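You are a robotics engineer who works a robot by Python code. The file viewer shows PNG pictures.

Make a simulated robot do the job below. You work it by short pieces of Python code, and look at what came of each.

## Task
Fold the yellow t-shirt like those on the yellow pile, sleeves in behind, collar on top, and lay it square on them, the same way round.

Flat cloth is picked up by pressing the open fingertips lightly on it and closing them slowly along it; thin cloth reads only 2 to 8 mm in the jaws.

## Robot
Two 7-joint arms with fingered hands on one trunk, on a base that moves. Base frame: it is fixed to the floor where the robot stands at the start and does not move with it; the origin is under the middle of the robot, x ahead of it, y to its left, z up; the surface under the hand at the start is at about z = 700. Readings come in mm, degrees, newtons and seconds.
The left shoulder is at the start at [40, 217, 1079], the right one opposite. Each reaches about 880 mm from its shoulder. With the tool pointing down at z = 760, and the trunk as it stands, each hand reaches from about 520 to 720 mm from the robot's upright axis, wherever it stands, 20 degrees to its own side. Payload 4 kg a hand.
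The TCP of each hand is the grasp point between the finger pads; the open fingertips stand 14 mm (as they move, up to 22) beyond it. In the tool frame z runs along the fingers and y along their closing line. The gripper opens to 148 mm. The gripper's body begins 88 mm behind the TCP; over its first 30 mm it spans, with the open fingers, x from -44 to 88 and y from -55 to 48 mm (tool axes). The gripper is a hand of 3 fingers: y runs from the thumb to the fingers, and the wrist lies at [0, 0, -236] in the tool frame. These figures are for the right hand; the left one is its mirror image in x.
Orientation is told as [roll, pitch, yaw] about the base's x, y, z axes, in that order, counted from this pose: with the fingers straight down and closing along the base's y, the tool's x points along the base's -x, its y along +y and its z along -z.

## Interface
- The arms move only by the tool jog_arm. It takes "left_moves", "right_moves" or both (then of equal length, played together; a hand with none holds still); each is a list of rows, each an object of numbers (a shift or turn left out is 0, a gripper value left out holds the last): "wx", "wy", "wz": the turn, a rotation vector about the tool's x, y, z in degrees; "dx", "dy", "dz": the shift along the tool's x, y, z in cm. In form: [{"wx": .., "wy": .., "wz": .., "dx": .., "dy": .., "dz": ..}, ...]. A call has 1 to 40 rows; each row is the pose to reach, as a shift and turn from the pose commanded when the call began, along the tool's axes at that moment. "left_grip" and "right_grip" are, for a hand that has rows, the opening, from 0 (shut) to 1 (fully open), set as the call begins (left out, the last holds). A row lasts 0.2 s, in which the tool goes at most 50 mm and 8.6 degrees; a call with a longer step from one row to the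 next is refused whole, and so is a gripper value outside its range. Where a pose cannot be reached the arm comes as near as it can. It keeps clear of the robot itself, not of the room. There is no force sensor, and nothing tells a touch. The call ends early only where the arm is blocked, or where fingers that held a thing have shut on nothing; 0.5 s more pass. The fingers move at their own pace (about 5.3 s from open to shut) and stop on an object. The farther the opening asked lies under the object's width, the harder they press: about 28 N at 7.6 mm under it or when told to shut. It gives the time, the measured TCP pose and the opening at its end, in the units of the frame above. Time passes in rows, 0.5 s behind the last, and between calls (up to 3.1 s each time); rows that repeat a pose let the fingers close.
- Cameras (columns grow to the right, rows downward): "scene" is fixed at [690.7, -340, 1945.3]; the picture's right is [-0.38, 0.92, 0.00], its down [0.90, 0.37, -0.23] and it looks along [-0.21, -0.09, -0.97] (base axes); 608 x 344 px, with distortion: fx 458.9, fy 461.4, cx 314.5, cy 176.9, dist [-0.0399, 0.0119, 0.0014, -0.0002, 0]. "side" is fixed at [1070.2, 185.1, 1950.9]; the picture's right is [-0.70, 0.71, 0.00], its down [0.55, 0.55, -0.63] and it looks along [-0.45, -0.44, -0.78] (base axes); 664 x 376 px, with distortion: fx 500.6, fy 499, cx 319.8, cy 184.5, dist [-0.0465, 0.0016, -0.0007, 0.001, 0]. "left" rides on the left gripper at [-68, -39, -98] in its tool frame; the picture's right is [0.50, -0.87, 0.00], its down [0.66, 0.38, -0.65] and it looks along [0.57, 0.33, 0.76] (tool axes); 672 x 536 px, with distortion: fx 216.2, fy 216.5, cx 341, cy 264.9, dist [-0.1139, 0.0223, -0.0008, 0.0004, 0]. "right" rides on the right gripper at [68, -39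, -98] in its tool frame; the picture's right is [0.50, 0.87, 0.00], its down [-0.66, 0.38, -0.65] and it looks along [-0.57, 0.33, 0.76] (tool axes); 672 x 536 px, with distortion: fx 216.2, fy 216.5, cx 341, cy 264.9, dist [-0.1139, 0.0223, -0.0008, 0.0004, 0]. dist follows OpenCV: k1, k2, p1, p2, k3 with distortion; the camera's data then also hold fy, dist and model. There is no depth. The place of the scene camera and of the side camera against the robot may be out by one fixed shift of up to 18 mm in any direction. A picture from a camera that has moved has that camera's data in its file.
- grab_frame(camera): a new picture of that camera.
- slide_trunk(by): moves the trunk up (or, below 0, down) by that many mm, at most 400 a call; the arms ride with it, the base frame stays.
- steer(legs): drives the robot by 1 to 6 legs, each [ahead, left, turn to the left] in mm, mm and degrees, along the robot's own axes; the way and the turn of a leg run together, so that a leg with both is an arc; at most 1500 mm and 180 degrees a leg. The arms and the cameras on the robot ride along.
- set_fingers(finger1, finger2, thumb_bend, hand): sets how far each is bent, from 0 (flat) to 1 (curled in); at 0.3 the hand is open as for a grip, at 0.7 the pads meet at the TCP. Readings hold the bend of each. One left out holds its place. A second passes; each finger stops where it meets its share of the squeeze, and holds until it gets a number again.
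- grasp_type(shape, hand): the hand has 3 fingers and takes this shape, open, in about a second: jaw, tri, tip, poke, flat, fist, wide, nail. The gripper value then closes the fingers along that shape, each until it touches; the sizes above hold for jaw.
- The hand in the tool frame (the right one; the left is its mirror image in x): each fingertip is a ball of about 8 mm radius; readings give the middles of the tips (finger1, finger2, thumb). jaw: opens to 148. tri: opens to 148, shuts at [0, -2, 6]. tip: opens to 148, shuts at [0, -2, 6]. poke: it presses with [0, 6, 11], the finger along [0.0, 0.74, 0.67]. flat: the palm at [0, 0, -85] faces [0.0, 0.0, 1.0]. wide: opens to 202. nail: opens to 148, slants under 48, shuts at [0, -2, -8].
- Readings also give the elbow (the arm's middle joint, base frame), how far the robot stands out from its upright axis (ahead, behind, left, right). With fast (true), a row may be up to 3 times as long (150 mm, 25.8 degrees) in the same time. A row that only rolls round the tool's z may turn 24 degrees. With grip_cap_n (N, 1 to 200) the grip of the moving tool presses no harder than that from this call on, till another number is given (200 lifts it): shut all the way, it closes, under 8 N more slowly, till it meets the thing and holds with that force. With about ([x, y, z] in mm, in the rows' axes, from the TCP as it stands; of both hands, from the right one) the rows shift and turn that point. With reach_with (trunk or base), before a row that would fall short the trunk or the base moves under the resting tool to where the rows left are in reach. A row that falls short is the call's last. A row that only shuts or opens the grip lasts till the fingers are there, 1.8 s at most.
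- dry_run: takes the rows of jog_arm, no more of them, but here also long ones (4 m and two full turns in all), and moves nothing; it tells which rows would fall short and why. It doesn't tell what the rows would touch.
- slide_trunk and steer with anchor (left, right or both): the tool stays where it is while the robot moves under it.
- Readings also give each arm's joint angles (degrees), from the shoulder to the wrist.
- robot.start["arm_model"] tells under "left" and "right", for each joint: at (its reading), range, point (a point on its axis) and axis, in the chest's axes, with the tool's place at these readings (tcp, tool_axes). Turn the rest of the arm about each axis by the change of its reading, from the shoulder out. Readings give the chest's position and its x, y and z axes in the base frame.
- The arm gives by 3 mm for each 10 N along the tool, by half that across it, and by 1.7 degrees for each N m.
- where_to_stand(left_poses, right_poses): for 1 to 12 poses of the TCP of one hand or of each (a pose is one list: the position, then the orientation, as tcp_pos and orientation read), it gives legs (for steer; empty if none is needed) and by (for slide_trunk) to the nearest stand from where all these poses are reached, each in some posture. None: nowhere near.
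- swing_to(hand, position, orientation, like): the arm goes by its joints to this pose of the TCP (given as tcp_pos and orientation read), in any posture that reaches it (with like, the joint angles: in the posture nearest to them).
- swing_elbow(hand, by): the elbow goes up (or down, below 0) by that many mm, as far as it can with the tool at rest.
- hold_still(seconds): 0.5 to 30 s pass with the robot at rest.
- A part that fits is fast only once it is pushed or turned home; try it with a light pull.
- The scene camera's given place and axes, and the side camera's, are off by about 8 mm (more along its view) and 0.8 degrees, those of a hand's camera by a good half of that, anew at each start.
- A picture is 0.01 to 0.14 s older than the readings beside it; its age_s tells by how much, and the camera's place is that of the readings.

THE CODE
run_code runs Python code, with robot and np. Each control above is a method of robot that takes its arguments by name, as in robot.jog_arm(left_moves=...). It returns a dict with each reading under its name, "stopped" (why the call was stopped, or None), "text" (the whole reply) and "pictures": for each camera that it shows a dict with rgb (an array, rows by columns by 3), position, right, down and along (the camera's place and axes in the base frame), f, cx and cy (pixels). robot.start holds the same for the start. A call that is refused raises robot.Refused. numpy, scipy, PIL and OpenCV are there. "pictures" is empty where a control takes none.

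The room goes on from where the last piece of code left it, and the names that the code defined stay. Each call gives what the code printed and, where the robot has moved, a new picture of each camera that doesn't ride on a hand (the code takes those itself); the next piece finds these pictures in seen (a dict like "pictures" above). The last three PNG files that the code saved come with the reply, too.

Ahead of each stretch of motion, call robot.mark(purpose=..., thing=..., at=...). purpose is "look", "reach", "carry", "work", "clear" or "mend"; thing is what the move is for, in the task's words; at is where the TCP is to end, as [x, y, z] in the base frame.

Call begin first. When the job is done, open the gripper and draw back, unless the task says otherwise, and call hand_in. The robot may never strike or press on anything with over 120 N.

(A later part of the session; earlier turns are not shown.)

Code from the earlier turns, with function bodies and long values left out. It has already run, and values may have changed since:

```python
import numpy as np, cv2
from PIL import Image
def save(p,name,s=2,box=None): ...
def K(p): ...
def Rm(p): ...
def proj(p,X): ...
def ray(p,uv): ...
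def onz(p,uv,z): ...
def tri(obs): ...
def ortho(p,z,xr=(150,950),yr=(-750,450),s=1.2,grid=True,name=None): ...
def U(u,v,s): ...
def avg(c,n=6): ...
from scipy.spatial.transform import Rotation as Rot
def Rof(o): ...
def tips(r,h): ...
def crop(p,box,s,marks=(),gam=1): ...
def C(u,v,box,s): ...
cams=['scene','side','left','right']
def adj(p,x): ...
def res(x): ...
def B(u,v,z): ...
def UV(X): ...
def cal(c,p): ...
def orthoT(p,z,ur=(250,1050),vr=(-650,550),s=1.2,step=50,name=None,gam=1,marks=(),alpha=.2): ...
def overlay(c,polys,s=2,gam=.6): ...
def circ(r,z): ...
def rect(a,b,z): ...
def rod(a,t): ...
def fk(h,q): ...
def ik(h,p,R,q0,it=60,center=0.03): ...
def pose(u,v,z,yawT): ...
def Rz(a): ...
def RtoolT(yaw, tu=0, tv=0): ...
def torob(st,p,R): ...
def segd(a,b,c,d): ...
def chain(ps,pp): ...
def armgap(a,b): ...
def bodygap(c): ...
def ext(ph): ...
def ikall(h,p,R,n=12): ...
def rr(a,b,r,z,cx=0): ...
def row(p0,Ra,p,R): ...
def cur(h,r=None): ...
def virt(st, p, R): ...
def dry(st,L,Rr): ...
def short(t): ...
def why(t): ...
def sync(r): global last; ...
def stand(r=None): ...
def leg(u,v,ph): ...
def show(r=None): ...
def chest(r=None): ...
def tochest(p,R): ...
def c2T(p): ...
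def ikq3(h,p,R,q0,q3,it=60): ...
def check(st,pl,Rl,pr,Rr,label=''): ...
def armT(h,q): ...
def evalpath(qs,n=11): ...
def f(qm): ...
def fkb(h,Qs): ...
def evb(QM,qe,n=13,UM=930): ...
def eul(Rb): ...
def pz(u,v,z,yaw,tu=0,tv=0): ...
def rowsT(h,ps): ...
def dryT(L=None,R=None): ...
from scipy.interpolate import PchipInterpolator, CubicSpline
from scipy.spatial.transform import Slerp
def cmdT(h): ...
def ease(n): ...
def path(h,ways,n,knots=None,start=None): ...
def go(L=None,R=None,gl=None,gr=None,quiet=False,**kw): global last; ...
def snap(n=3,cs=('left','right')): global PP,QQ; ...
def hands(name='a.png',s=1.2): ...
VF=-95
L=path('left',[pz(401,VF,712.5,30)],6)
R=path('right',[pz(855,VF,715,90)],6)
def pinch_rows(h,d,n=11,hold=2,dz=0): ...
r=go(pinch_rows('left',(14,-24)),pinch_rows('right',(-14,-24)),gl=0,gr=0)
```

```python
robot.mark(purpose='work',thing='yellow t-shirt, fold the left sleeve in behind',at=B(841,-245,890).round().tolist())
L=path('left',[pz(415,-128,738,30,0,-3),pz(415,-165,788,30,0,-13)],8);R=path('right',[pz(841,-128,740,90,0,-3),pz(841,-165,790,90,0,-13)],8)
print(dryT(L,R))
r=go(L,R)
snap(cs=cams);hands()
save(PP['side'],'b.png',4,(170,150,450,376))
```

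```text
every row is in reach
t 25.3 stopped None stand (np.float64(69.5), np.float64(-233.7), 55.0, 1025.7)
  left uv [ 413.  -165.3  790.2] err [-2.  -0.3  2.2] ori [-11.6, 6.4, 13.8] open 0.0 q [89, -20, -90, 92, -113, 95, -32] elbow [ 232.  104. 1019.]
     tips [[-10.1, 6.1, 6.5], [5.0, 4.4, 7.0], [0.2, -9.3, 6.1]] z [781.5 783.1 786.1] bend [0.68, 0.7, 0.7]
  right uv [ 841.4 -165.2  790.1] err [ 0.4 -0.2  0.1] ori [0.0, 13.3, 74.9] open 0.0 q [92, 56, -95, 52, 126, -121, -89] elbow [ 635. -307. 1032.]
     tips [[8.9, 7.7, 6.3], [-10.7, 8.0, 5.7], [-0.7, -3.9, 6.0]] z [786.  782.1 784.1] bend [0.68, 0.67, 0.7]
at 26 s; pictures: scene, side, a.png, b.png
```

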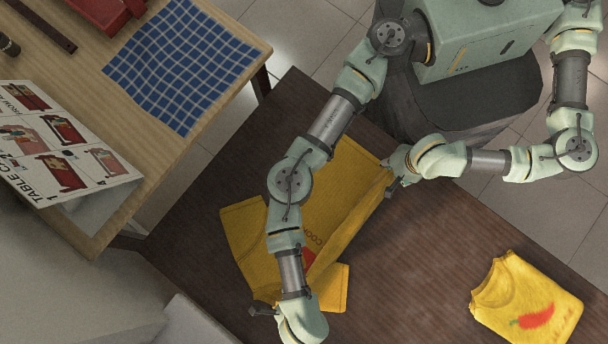

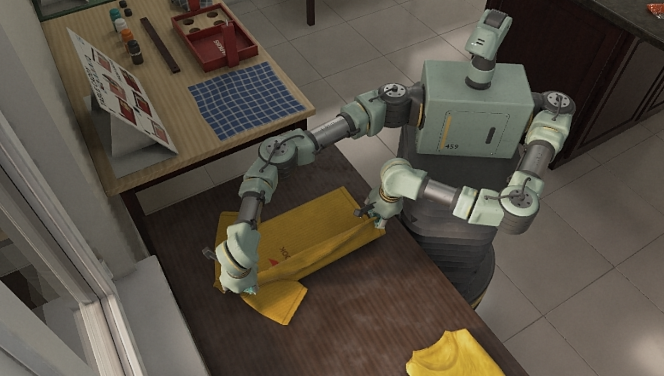

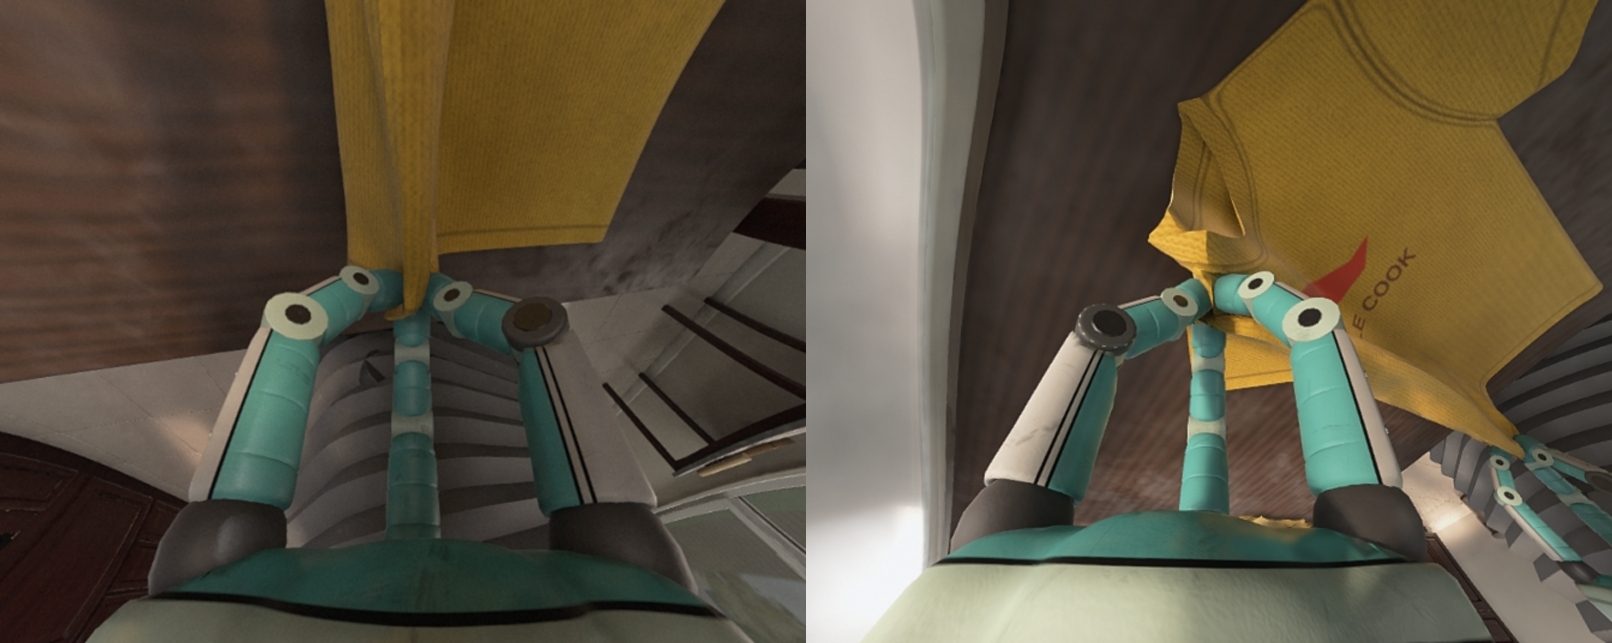

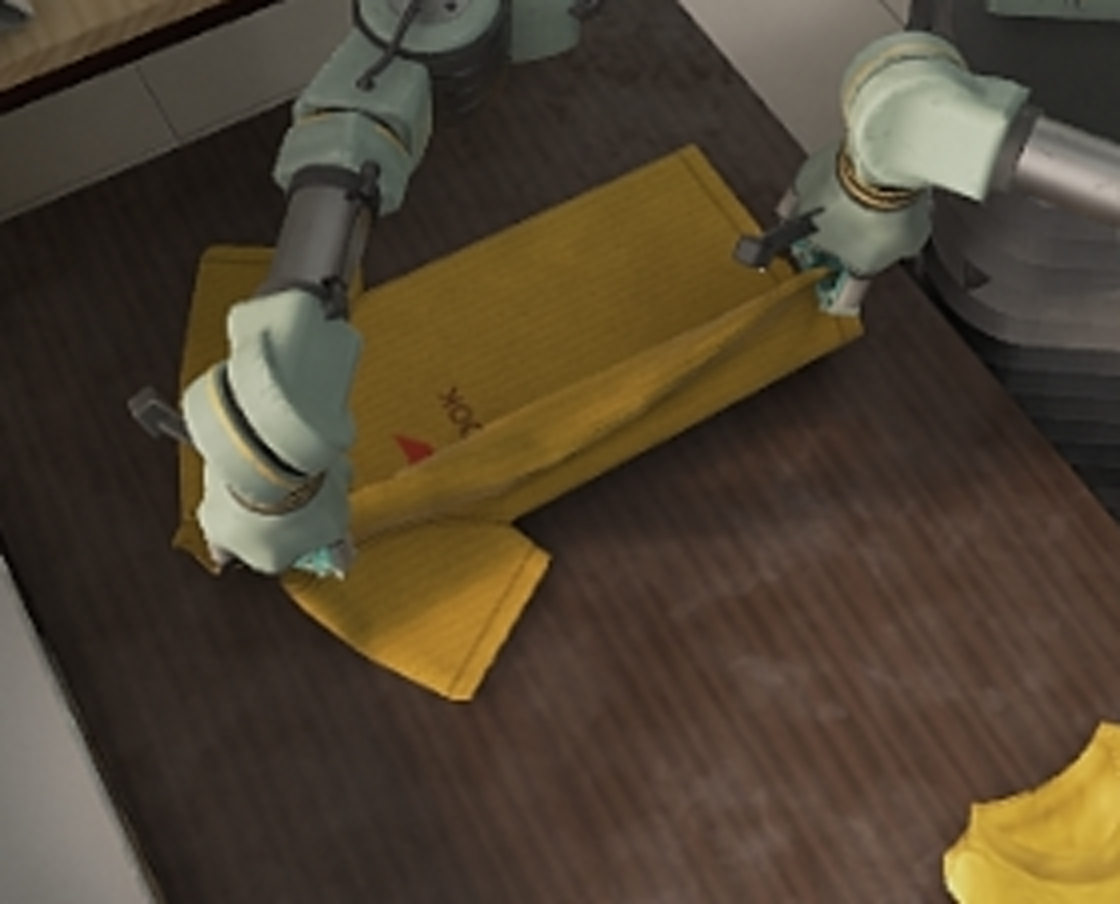

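```python
L=path('left',[pz(414,-245,895,30,0,-32)],9);R=path('right',[pz(842,-245,897,90,0,-28)],9)
print(dryT(L,R))
r=go(L,R)
snap(cs=cams);hands()
save(PP['side'],'b.png',4,(170,130,450,356))
```

```text
every row is in reach
t 28.1 stopped None stand (np.float64(69.5), np.float64(-233.7), 55.0, 1025.9)
  left uv [ 412.3 -245.8  897.2] err [-1.7 -0.8  2.2] ori [-28.4, 15.6, 10.8] open 0.0 q [87, -23, -74, 90, -105, 95, -30] elbow [ 242.   87. 1019.]
     tips [[-10.1, 6.1, 6.5], [5.0, 4.4, 7.0], [0.2, -9.3, 6.1]] z [886.2 890.6 896.3] bend [0.68, 0.7, 0.7]
  right uv [ 843.3 -245.5  896.6] err [ 1.3 -0.5 -0.4] ori [0.0, 28.3, 74.9] open 0.0 q [109, 57, -110, 52, 142, -150, -75] elbow [ 631. -323. 1088.]
     tips [[8.9, 7.7, 6.3], [-9.2, 7.2, 6.2], [-0.7, -3.9, 6.0]] z [895.3 886.8 891. ] bend [0.68, 0.67, 0.7]
at 29 s; pictures: scene, side, a.png, b.png
```

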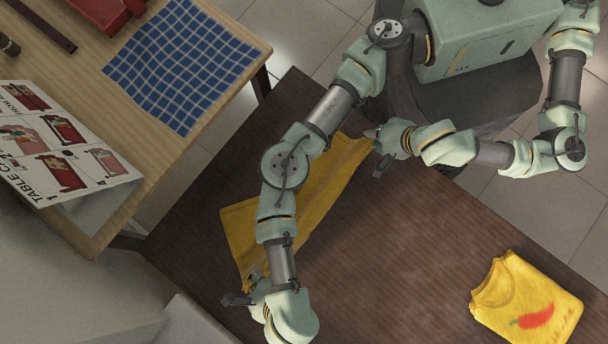

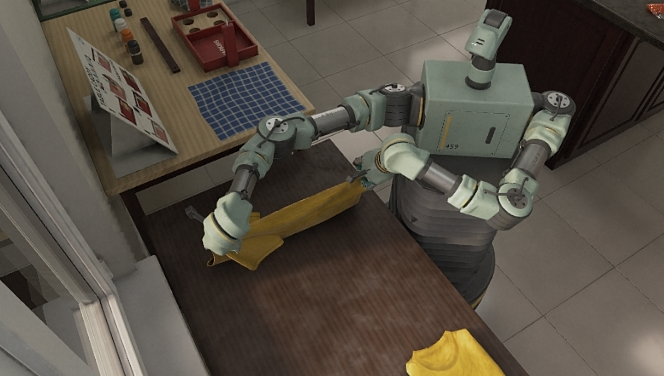

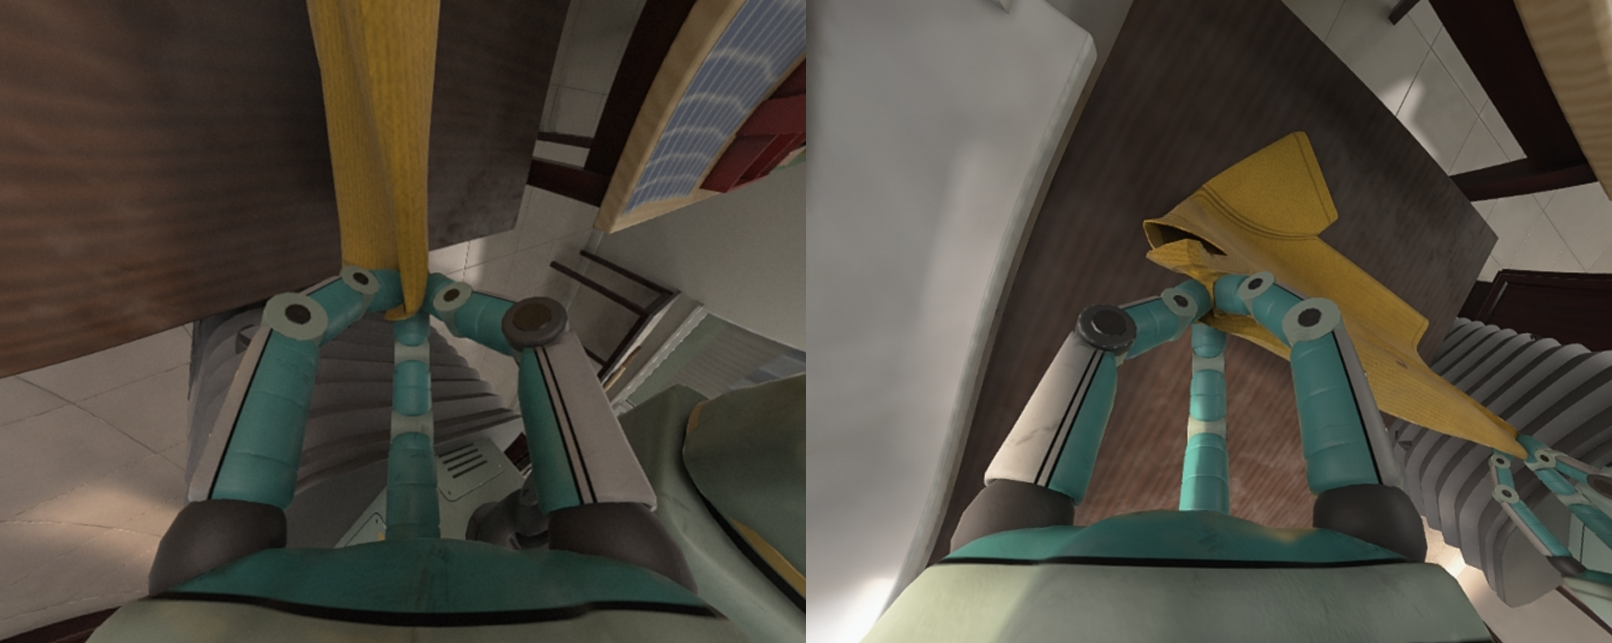

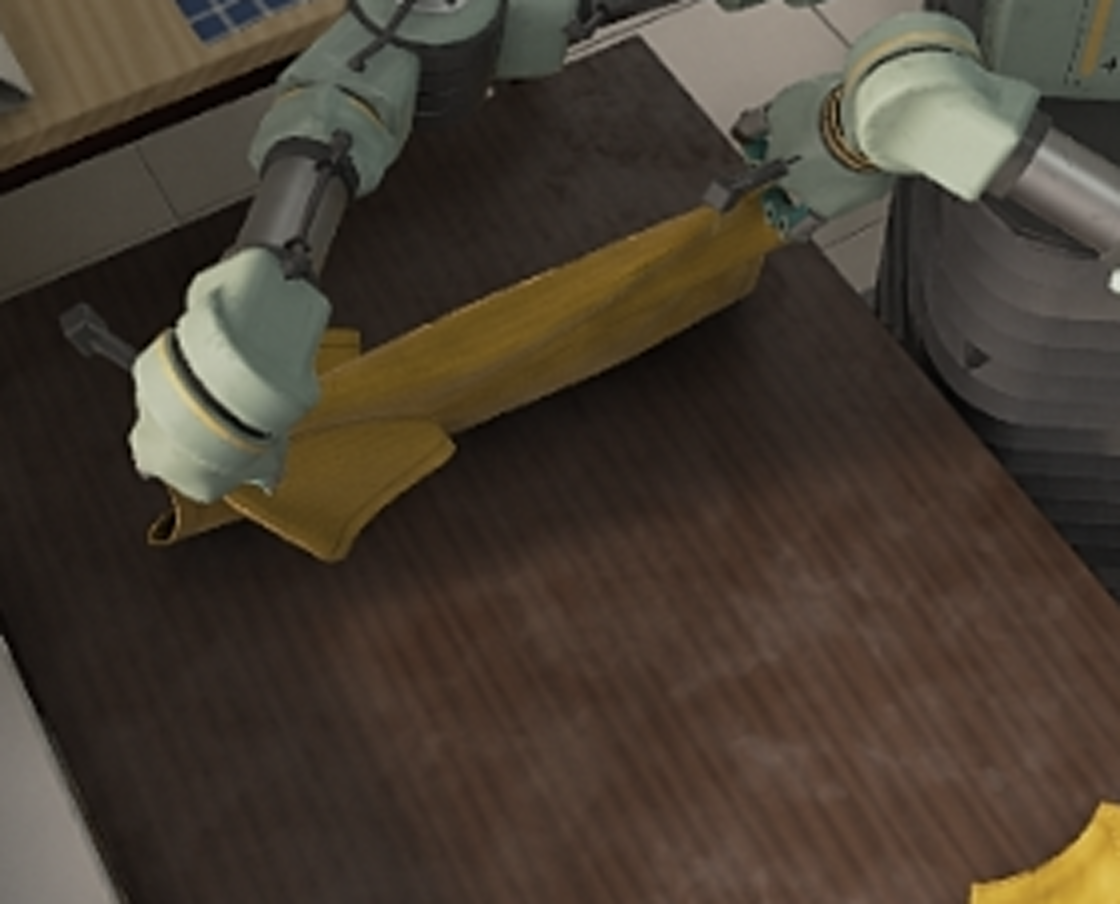

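```python
save(PP['scene'],'a.png',5,(200,110,420,344))
def alongray(c,uv,zs): return [UV(onz(QQ[c],uv,z)).round().tolist() for z in zs]
for n,uv in (('tip',C(335,562,(170,130),4)),('slbot',C(455,445,(170,130),4)),('hemc',C(755,290,(170,130),4))):
    print(n,alongray('side',uv,(702,730,760,790,820)))
Image.fromarray(crop(PP['right'],(240,90,620,440),3.2,gam=.7)).save('b.png')
```

```text
tip [[778.0, -236.0, 702.0], [782.0, -220.0, 730.0], [787.0, -203.0, 760.0], [792.0, -186.0, 790.0], [796.0, -169.0, 820.0]]
slbot [[659.0, -279.0, 702.0], [666.0, -263.0, 730.0], [673.0, -245.0, 760.0], [681.0, -227.0, 790.0], [689.0, -209.0, 820.0]]
hemc [[390.0, -287.0, 702.0], [403.0, -270.0, 730.0], [417.0, -252.0, 760.0], [431.0, -234.0, 790.0], [445.0, -216.0, 820.0]]
at 29 s; pictures: a.png, b.png
```

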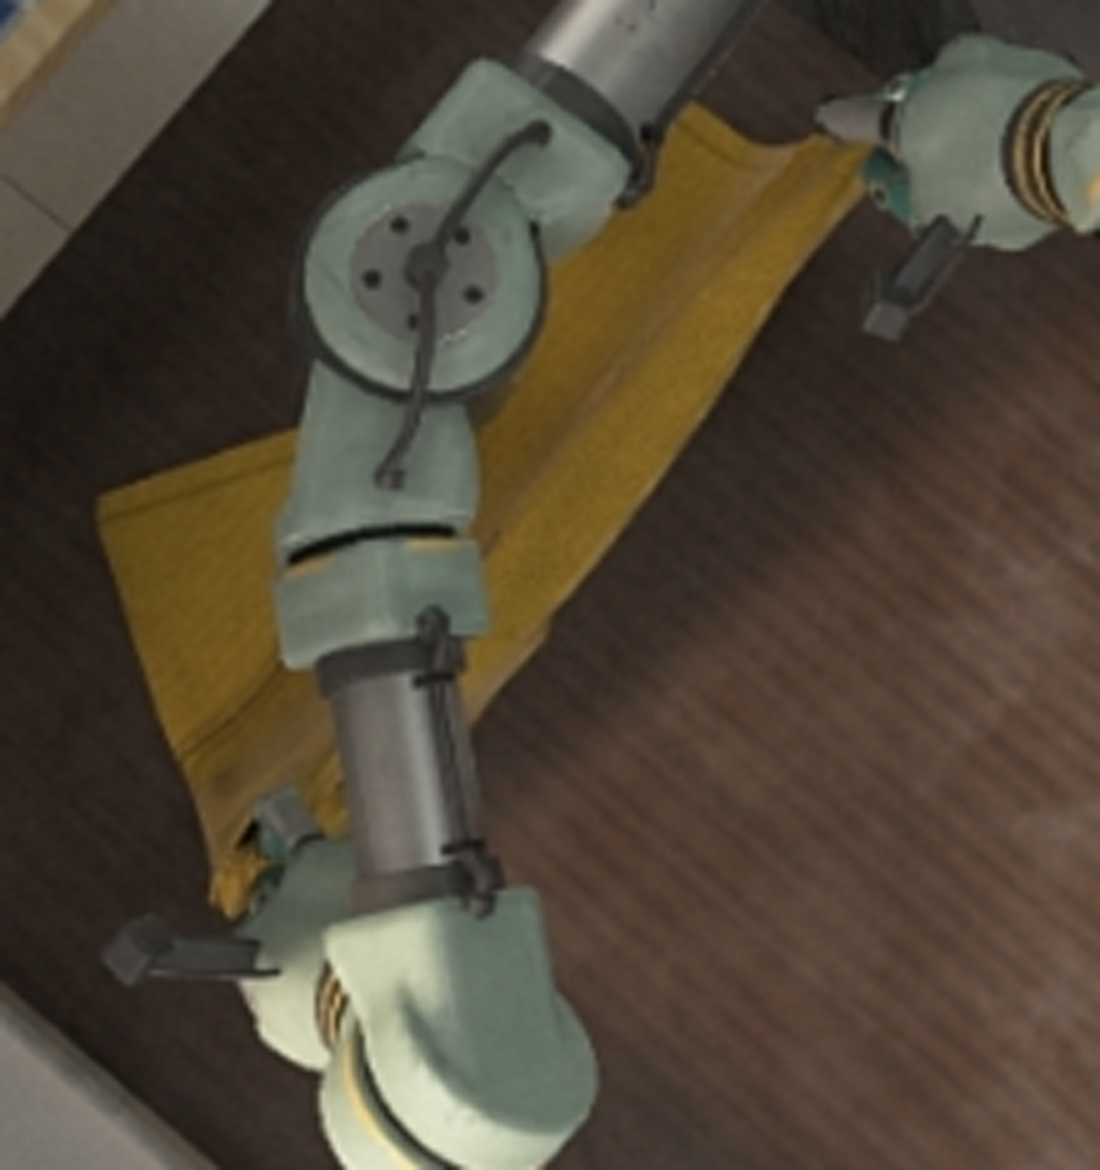

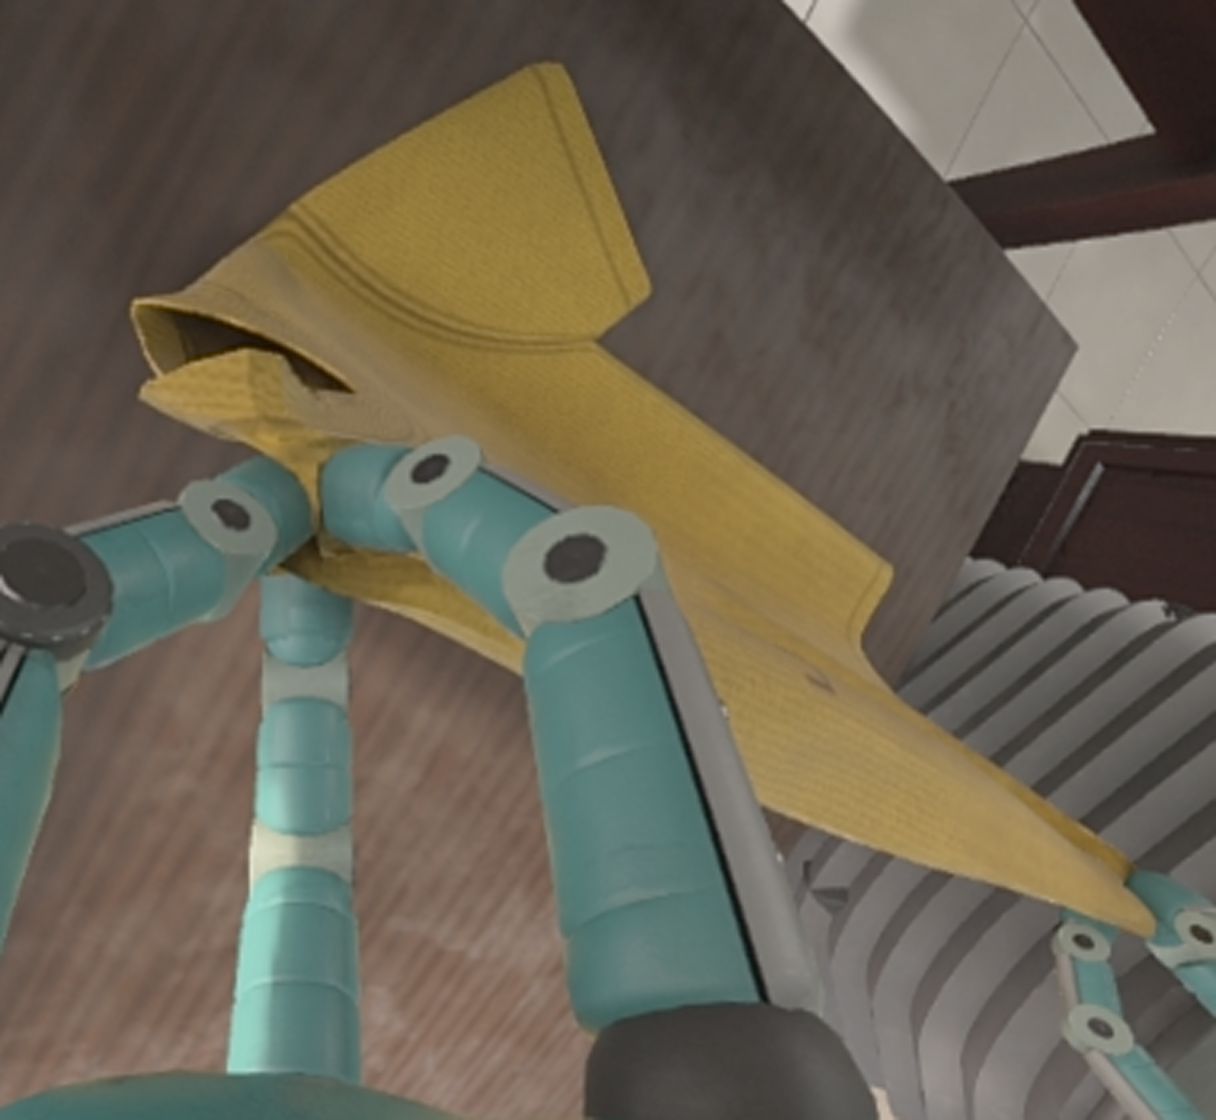

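```python
L=path('left',[pz(414,-212,878,30,0,-25),pz(414,-150,814,30,0,-13)],9);R=path('right',[pz(842,-212,880,90,0,-22),pz(842,-150,816,90,0,-11)],9)
print(dryT(L+[pz(414,-55,720,30)],R+[pz(842,-55,722,90)]))
r=go(L,R)
snap(cs=cams);hands()
save(PP['side'],'b.png',4,(170,150,450,376))
```

```text
every row is in reach
t 31.0 stopped None stand (np.float64(69.5), np.float64(-233.7), 55.0, 1029.3)
  left uv [ 412.5 -150.3  816. ] err [-1.5 -0.3  2. ] ori [-11.3, 6.5, 14.0] open 0.0 q [90, -18, -87, 92, -112, 98, -35] elbow [ 226.  113. 1034.]
     tips [[-10.5, 5.8, 6.1], [5.0, 4.4, 7.0], [0.2, -9.3, 6.1]] z [807.7 808.9 811.9] bend [0.68, 0.7, 0.7]
  right uv [ 842.6 -149.9  815.8] err [ 0.6  0.1 -0.2] ori [-0.1, 11.2, 74.9] open 0.0 q [94, 55, -94, 50, 128, -123, -88] elbow [ 634. -299. 1046.]
     tips [[8.9, 7.7, 6.3], [-9.2, 7.2, 6.2], [0.3, -3.7, 5.8]] z [811.3 807.9 810.2] bend [0.68, 0.67, 0.7]
at 31 s; pictures: scene, side, a.png, b.png
```

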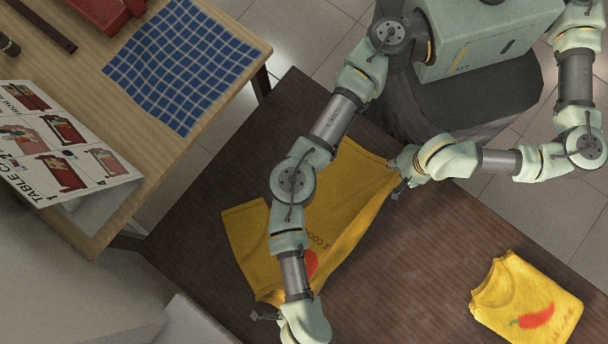

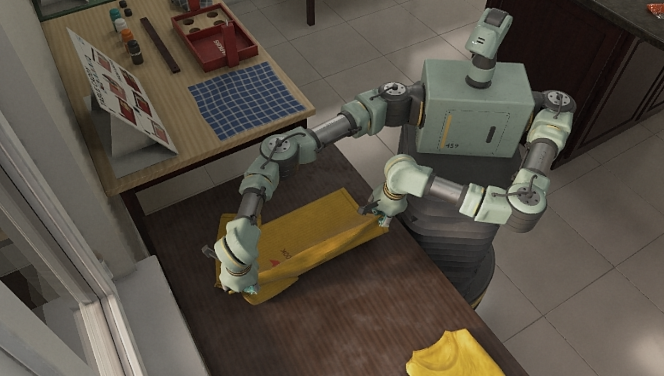

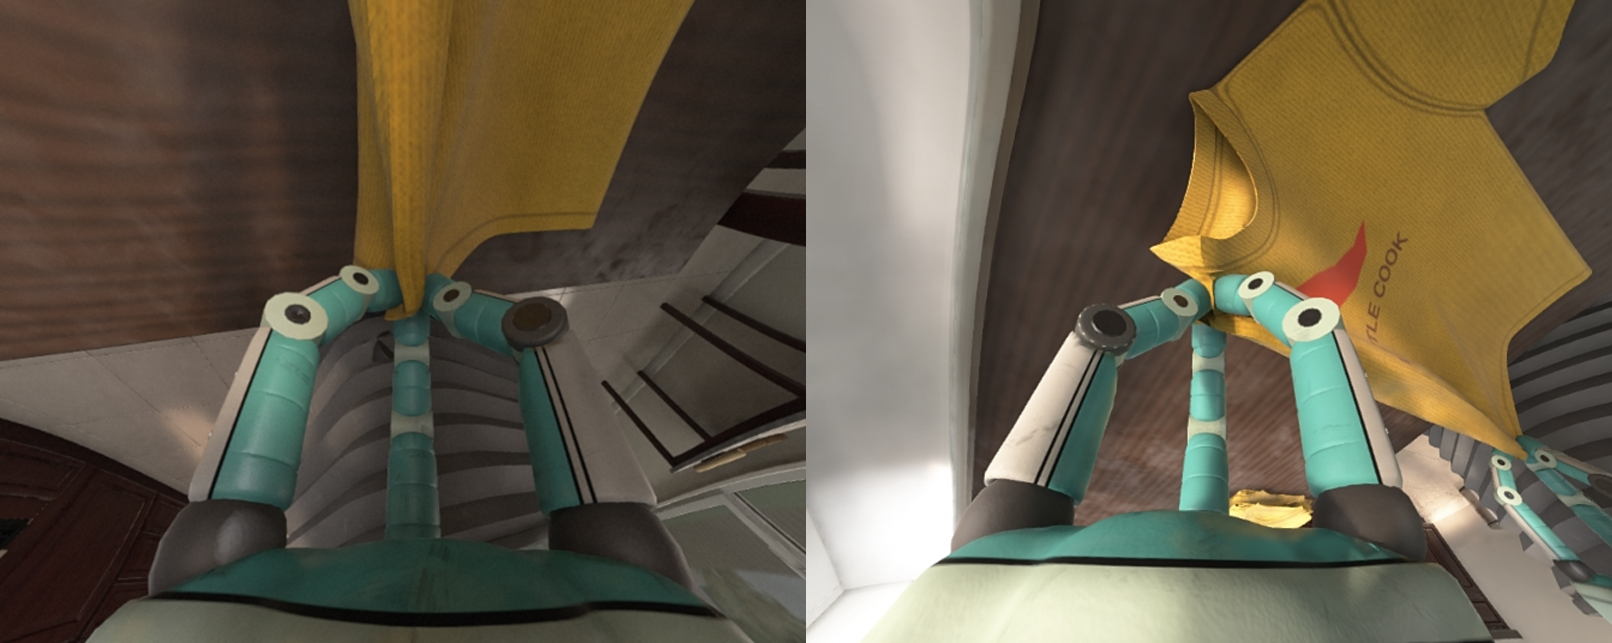

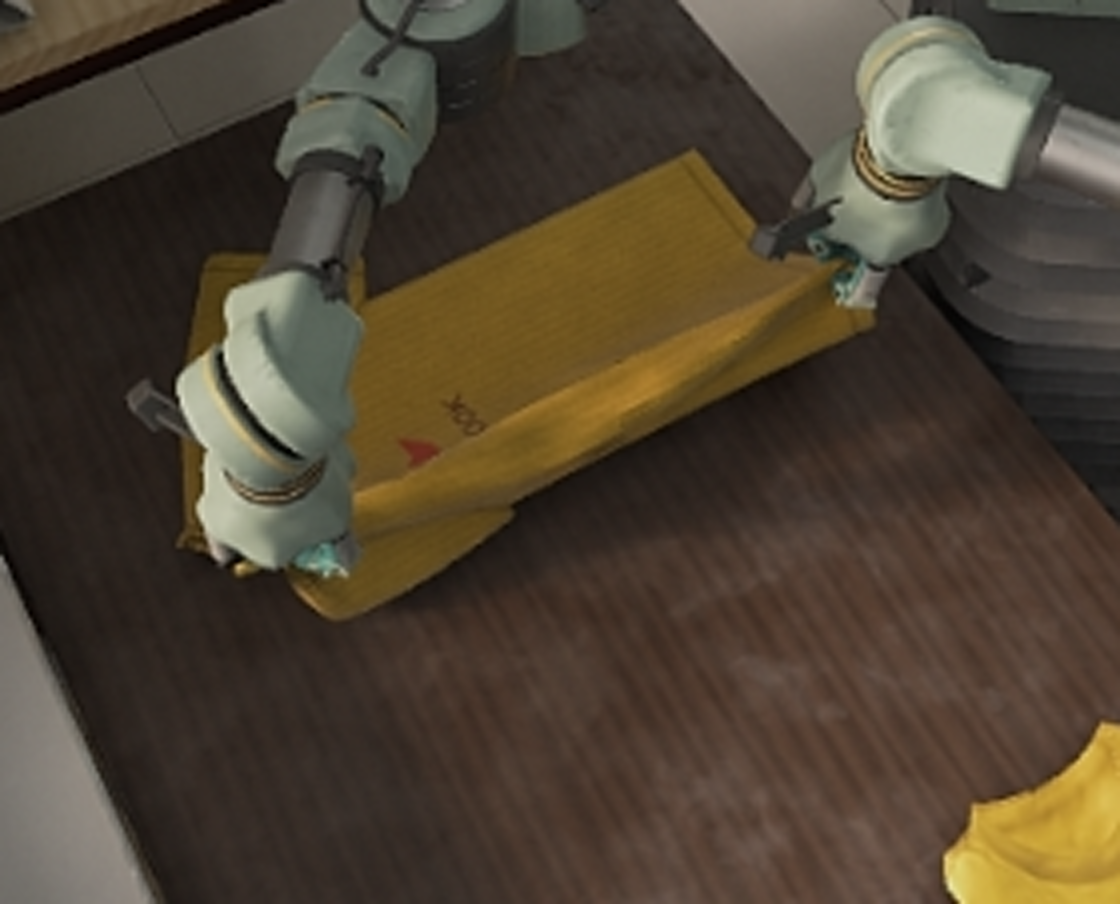

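```python
L=path('left',[pz(414,-130,779,30,0,-16),pz(414,-92,758,30,0,-14),pz(414,-62,732,30,0,-10),pz(414,-44,719,30,0,-8)],13)
R=path('right',[pz(842,-130,781,90,0,-9),pz(842,-92,760,90,0,-5),pz(842,-62,735,90,0,-2),pz(841,-44,722,90,0,0)],13)
t_=dryT(L,R);print(t_)
if t_.startswith('every'):
    r=go(L,R)
    snap(cs=cams);hands()
    save(PP['side'],'b.png',4,(170,150,450,376))
    orthoT(QQ['side'],706,(340,940),(-480,120),1.8,20,name='c.png',gam=.7)
```

```text
every row is in reach
t 34.5 stopped None stand (np.float64(69.5), np.float64(-233.7), 55.0, 1024.9)
  left uv [412.1 -44.5 721.3] err [-1.9 -0.5  2.3] ori [-6.9, 4.0, 14.4] open 0.0 q [85, -9, -97, 90, -117, 93, -44] elbow [191. 158. 992.]
     tips [[-10.0, 5.9, 6.9], [5.0, 4.4, 7.0], [0.2, -9.3, 6.1]] z [713.1 714.2 716.4] bend [0.68, 0.7, 0.7]
  right uv [841.9 -44.6 722.1] err [ 0.9 -0.6  0.1] ori [0.1, 0.3, 74.8] open 0.0 q [84, 41, -91, 29, 123, -101, -106] elbow [ 615. -211.  993.]
     tips [[8.9, 7.7, 6.3], [-9.2, 7.2, 6.2], [0.3, -3.7, 5.8]] z [715.9 715.9 716.3] bend [0.68, 0.67, 0.7]
at 34 s; pictures: scene, side, a.png, b.png, c.png
```

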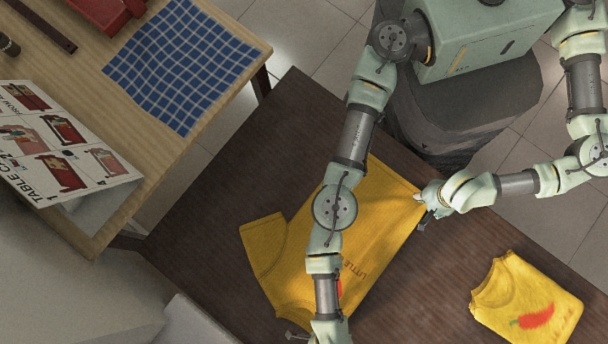

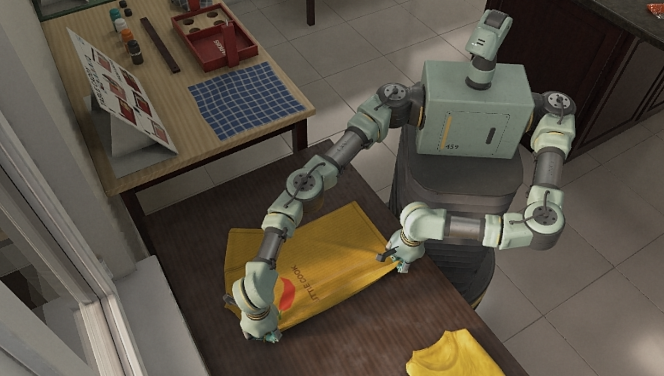

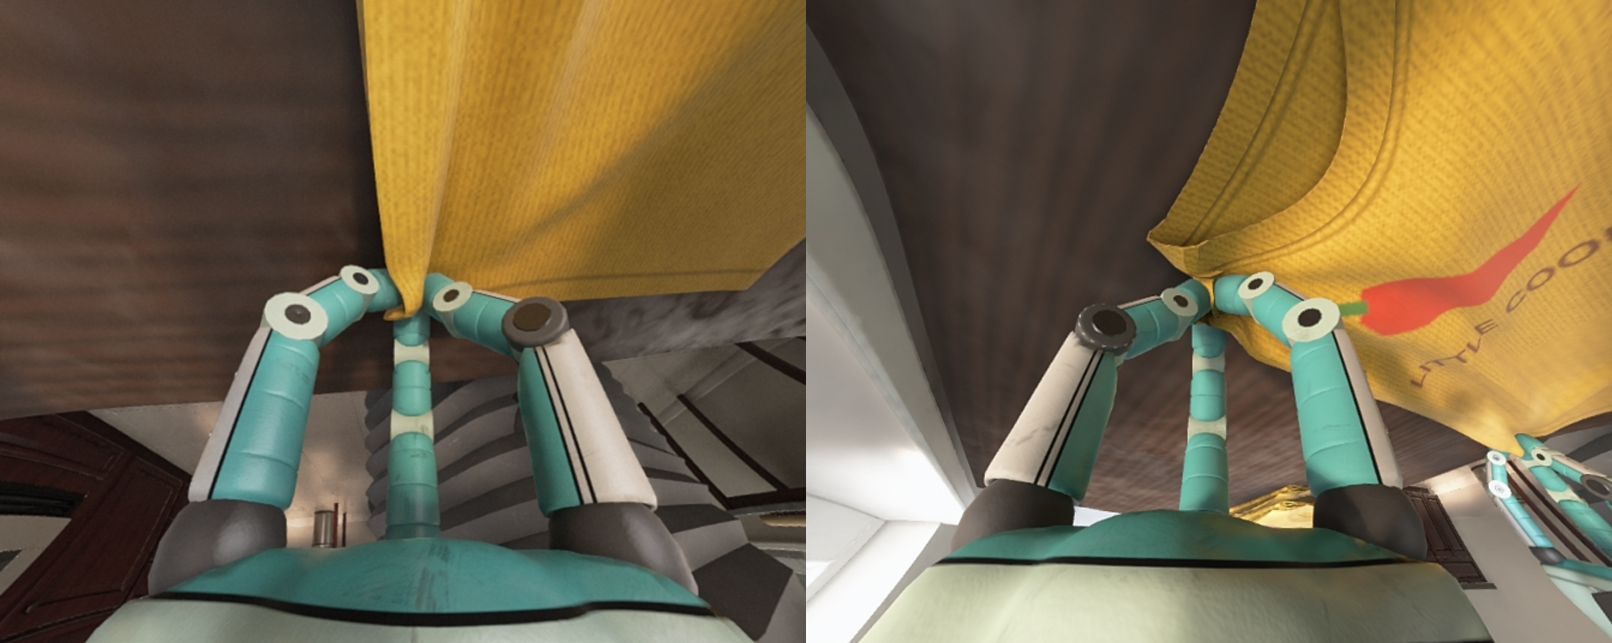

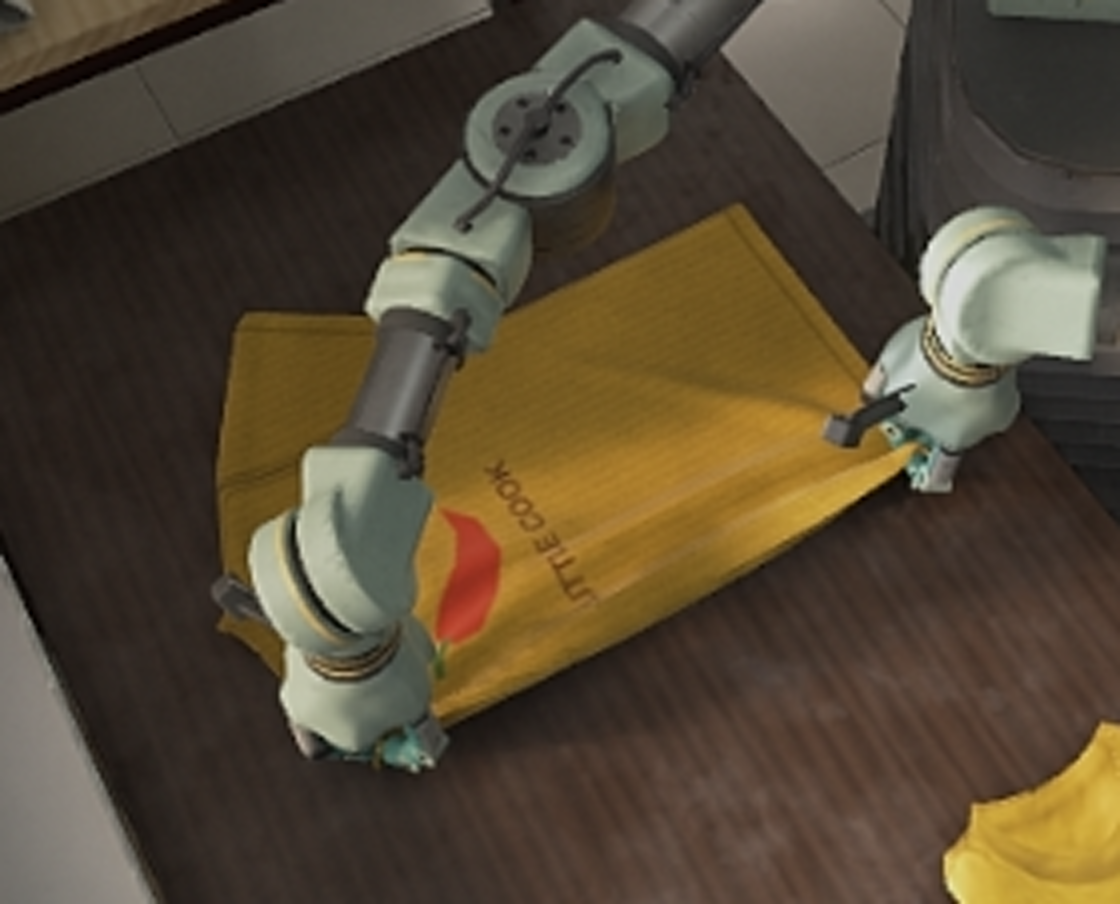

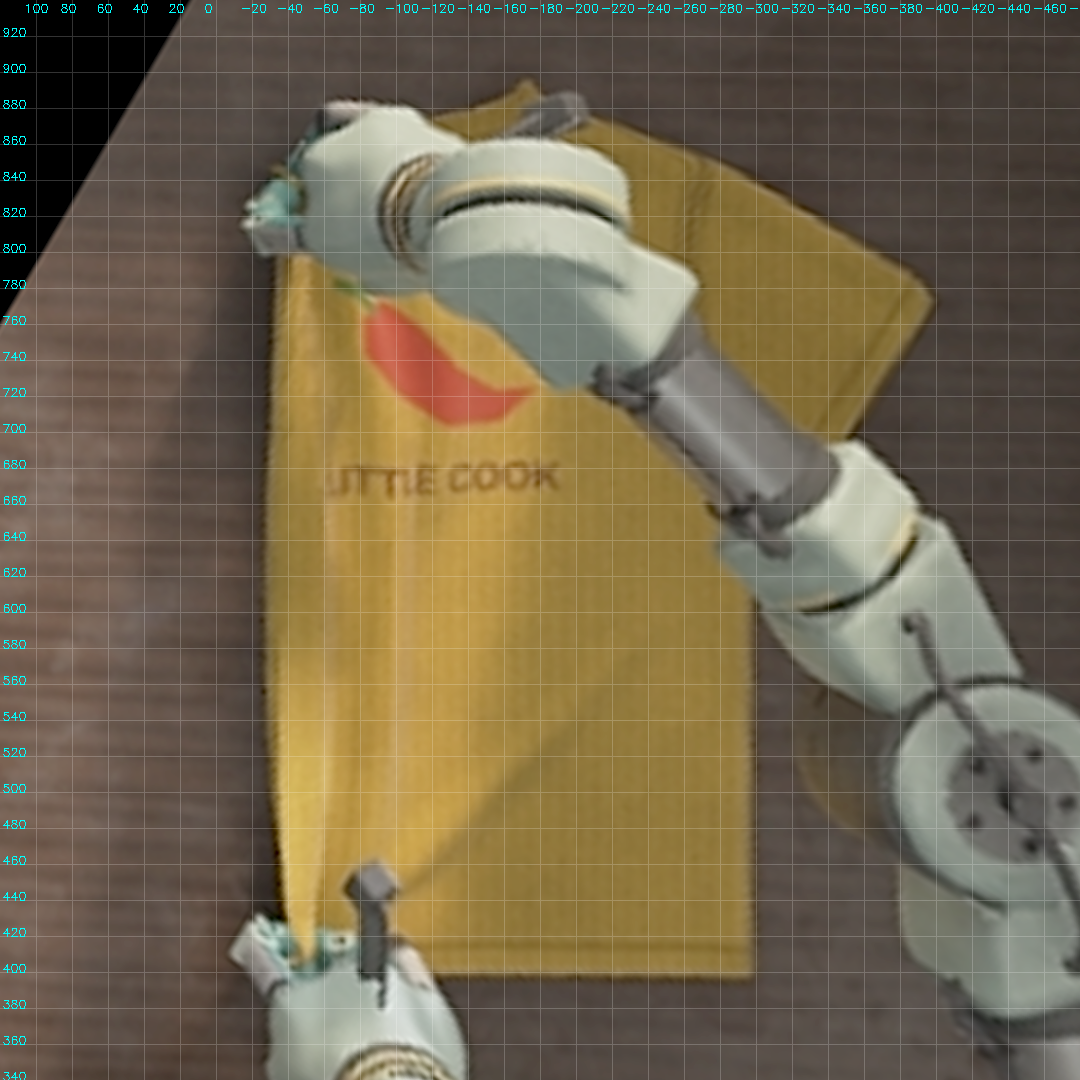

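```python
robot.mark(purpose='clear',thing='yellow t-shirt',at=B(842,-50,800).round().tolist())
def lin(h,keys):
    # keys: list of (row index, pose); smooth between
    W=[cmdT(h)]+[k[1] for k in keys];kn=np.array([0]+[k[0] for k in keys],float)
    f=PchipInterpolator(kn,np.array([w[0] for w in W]));sl=Slerp(kn,Rot.from_matrix([w[1] for w in W]))
    return [(f(i),sl(i).as_matrix()) for i in range(1,int(kn[-1])+1)]
L=lin('left',[(3,pz(413,-40,721,30,0,-8)),(7,pz(409,-30,732,30,0,-6)),(12,pz(404,-30,790,30))])
R=lin('right',[(3,pz(841,-42,724,90)),(7,pz(842,-38,735,90)),(12,pz(843,-40,792,90))])
t_=dryT(L,R);print(t_)
if t_.startswith('every'):
    r=go(L,R,gl=64/148,gr=64/148)
    snap(cs=cams);hands()
    save(PP['side'],'b.png',4,(170,150,450,376))
    orthoT(QQ['side'],706,(340,940),(-480,120),1.8,20,name='c.png',gam=.7)
```

```text
every row is in reach
t 38.0 stopped None stand (np.float64(69.5), np.float64(-233.7), 55.0, 1024.9)
  left uv [402.5 -30.3 791.7] err [-1.5 -0.3  1.7] ori [0.1, -0.1, 14.6] open 65.3 q [96, -10, -96, 95, -115, 100, -42] elbow [ 194.  155. 1062.]
     tips [[-35.2, 19.4, 6.1], [35.2, 20.4, 6.5], [0.0, -40.3, 5.8]] z [785.7 785.2 785.8] bend [0.53, 0.53, 0.52]
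  right uv [842.4 -41.4 791.3] err [-0.6 -1.4 -0.7] ori [0.1, 0.3, 74.7] open 64.0 q [90, 42, -89, 31, 125, -111, -100] elbow [ 618. -215. 1028.]
     tips [[35.9, 20.4, 5.8], [-35.0, 19.7, 5.7], [-1.0, -40.3, 6.3]] z [785.7 785.5 784.9] bend [0.53, 0.53, 0.53]
at 38 s; pictures: scene, side, a.png, b.png, c.png
```

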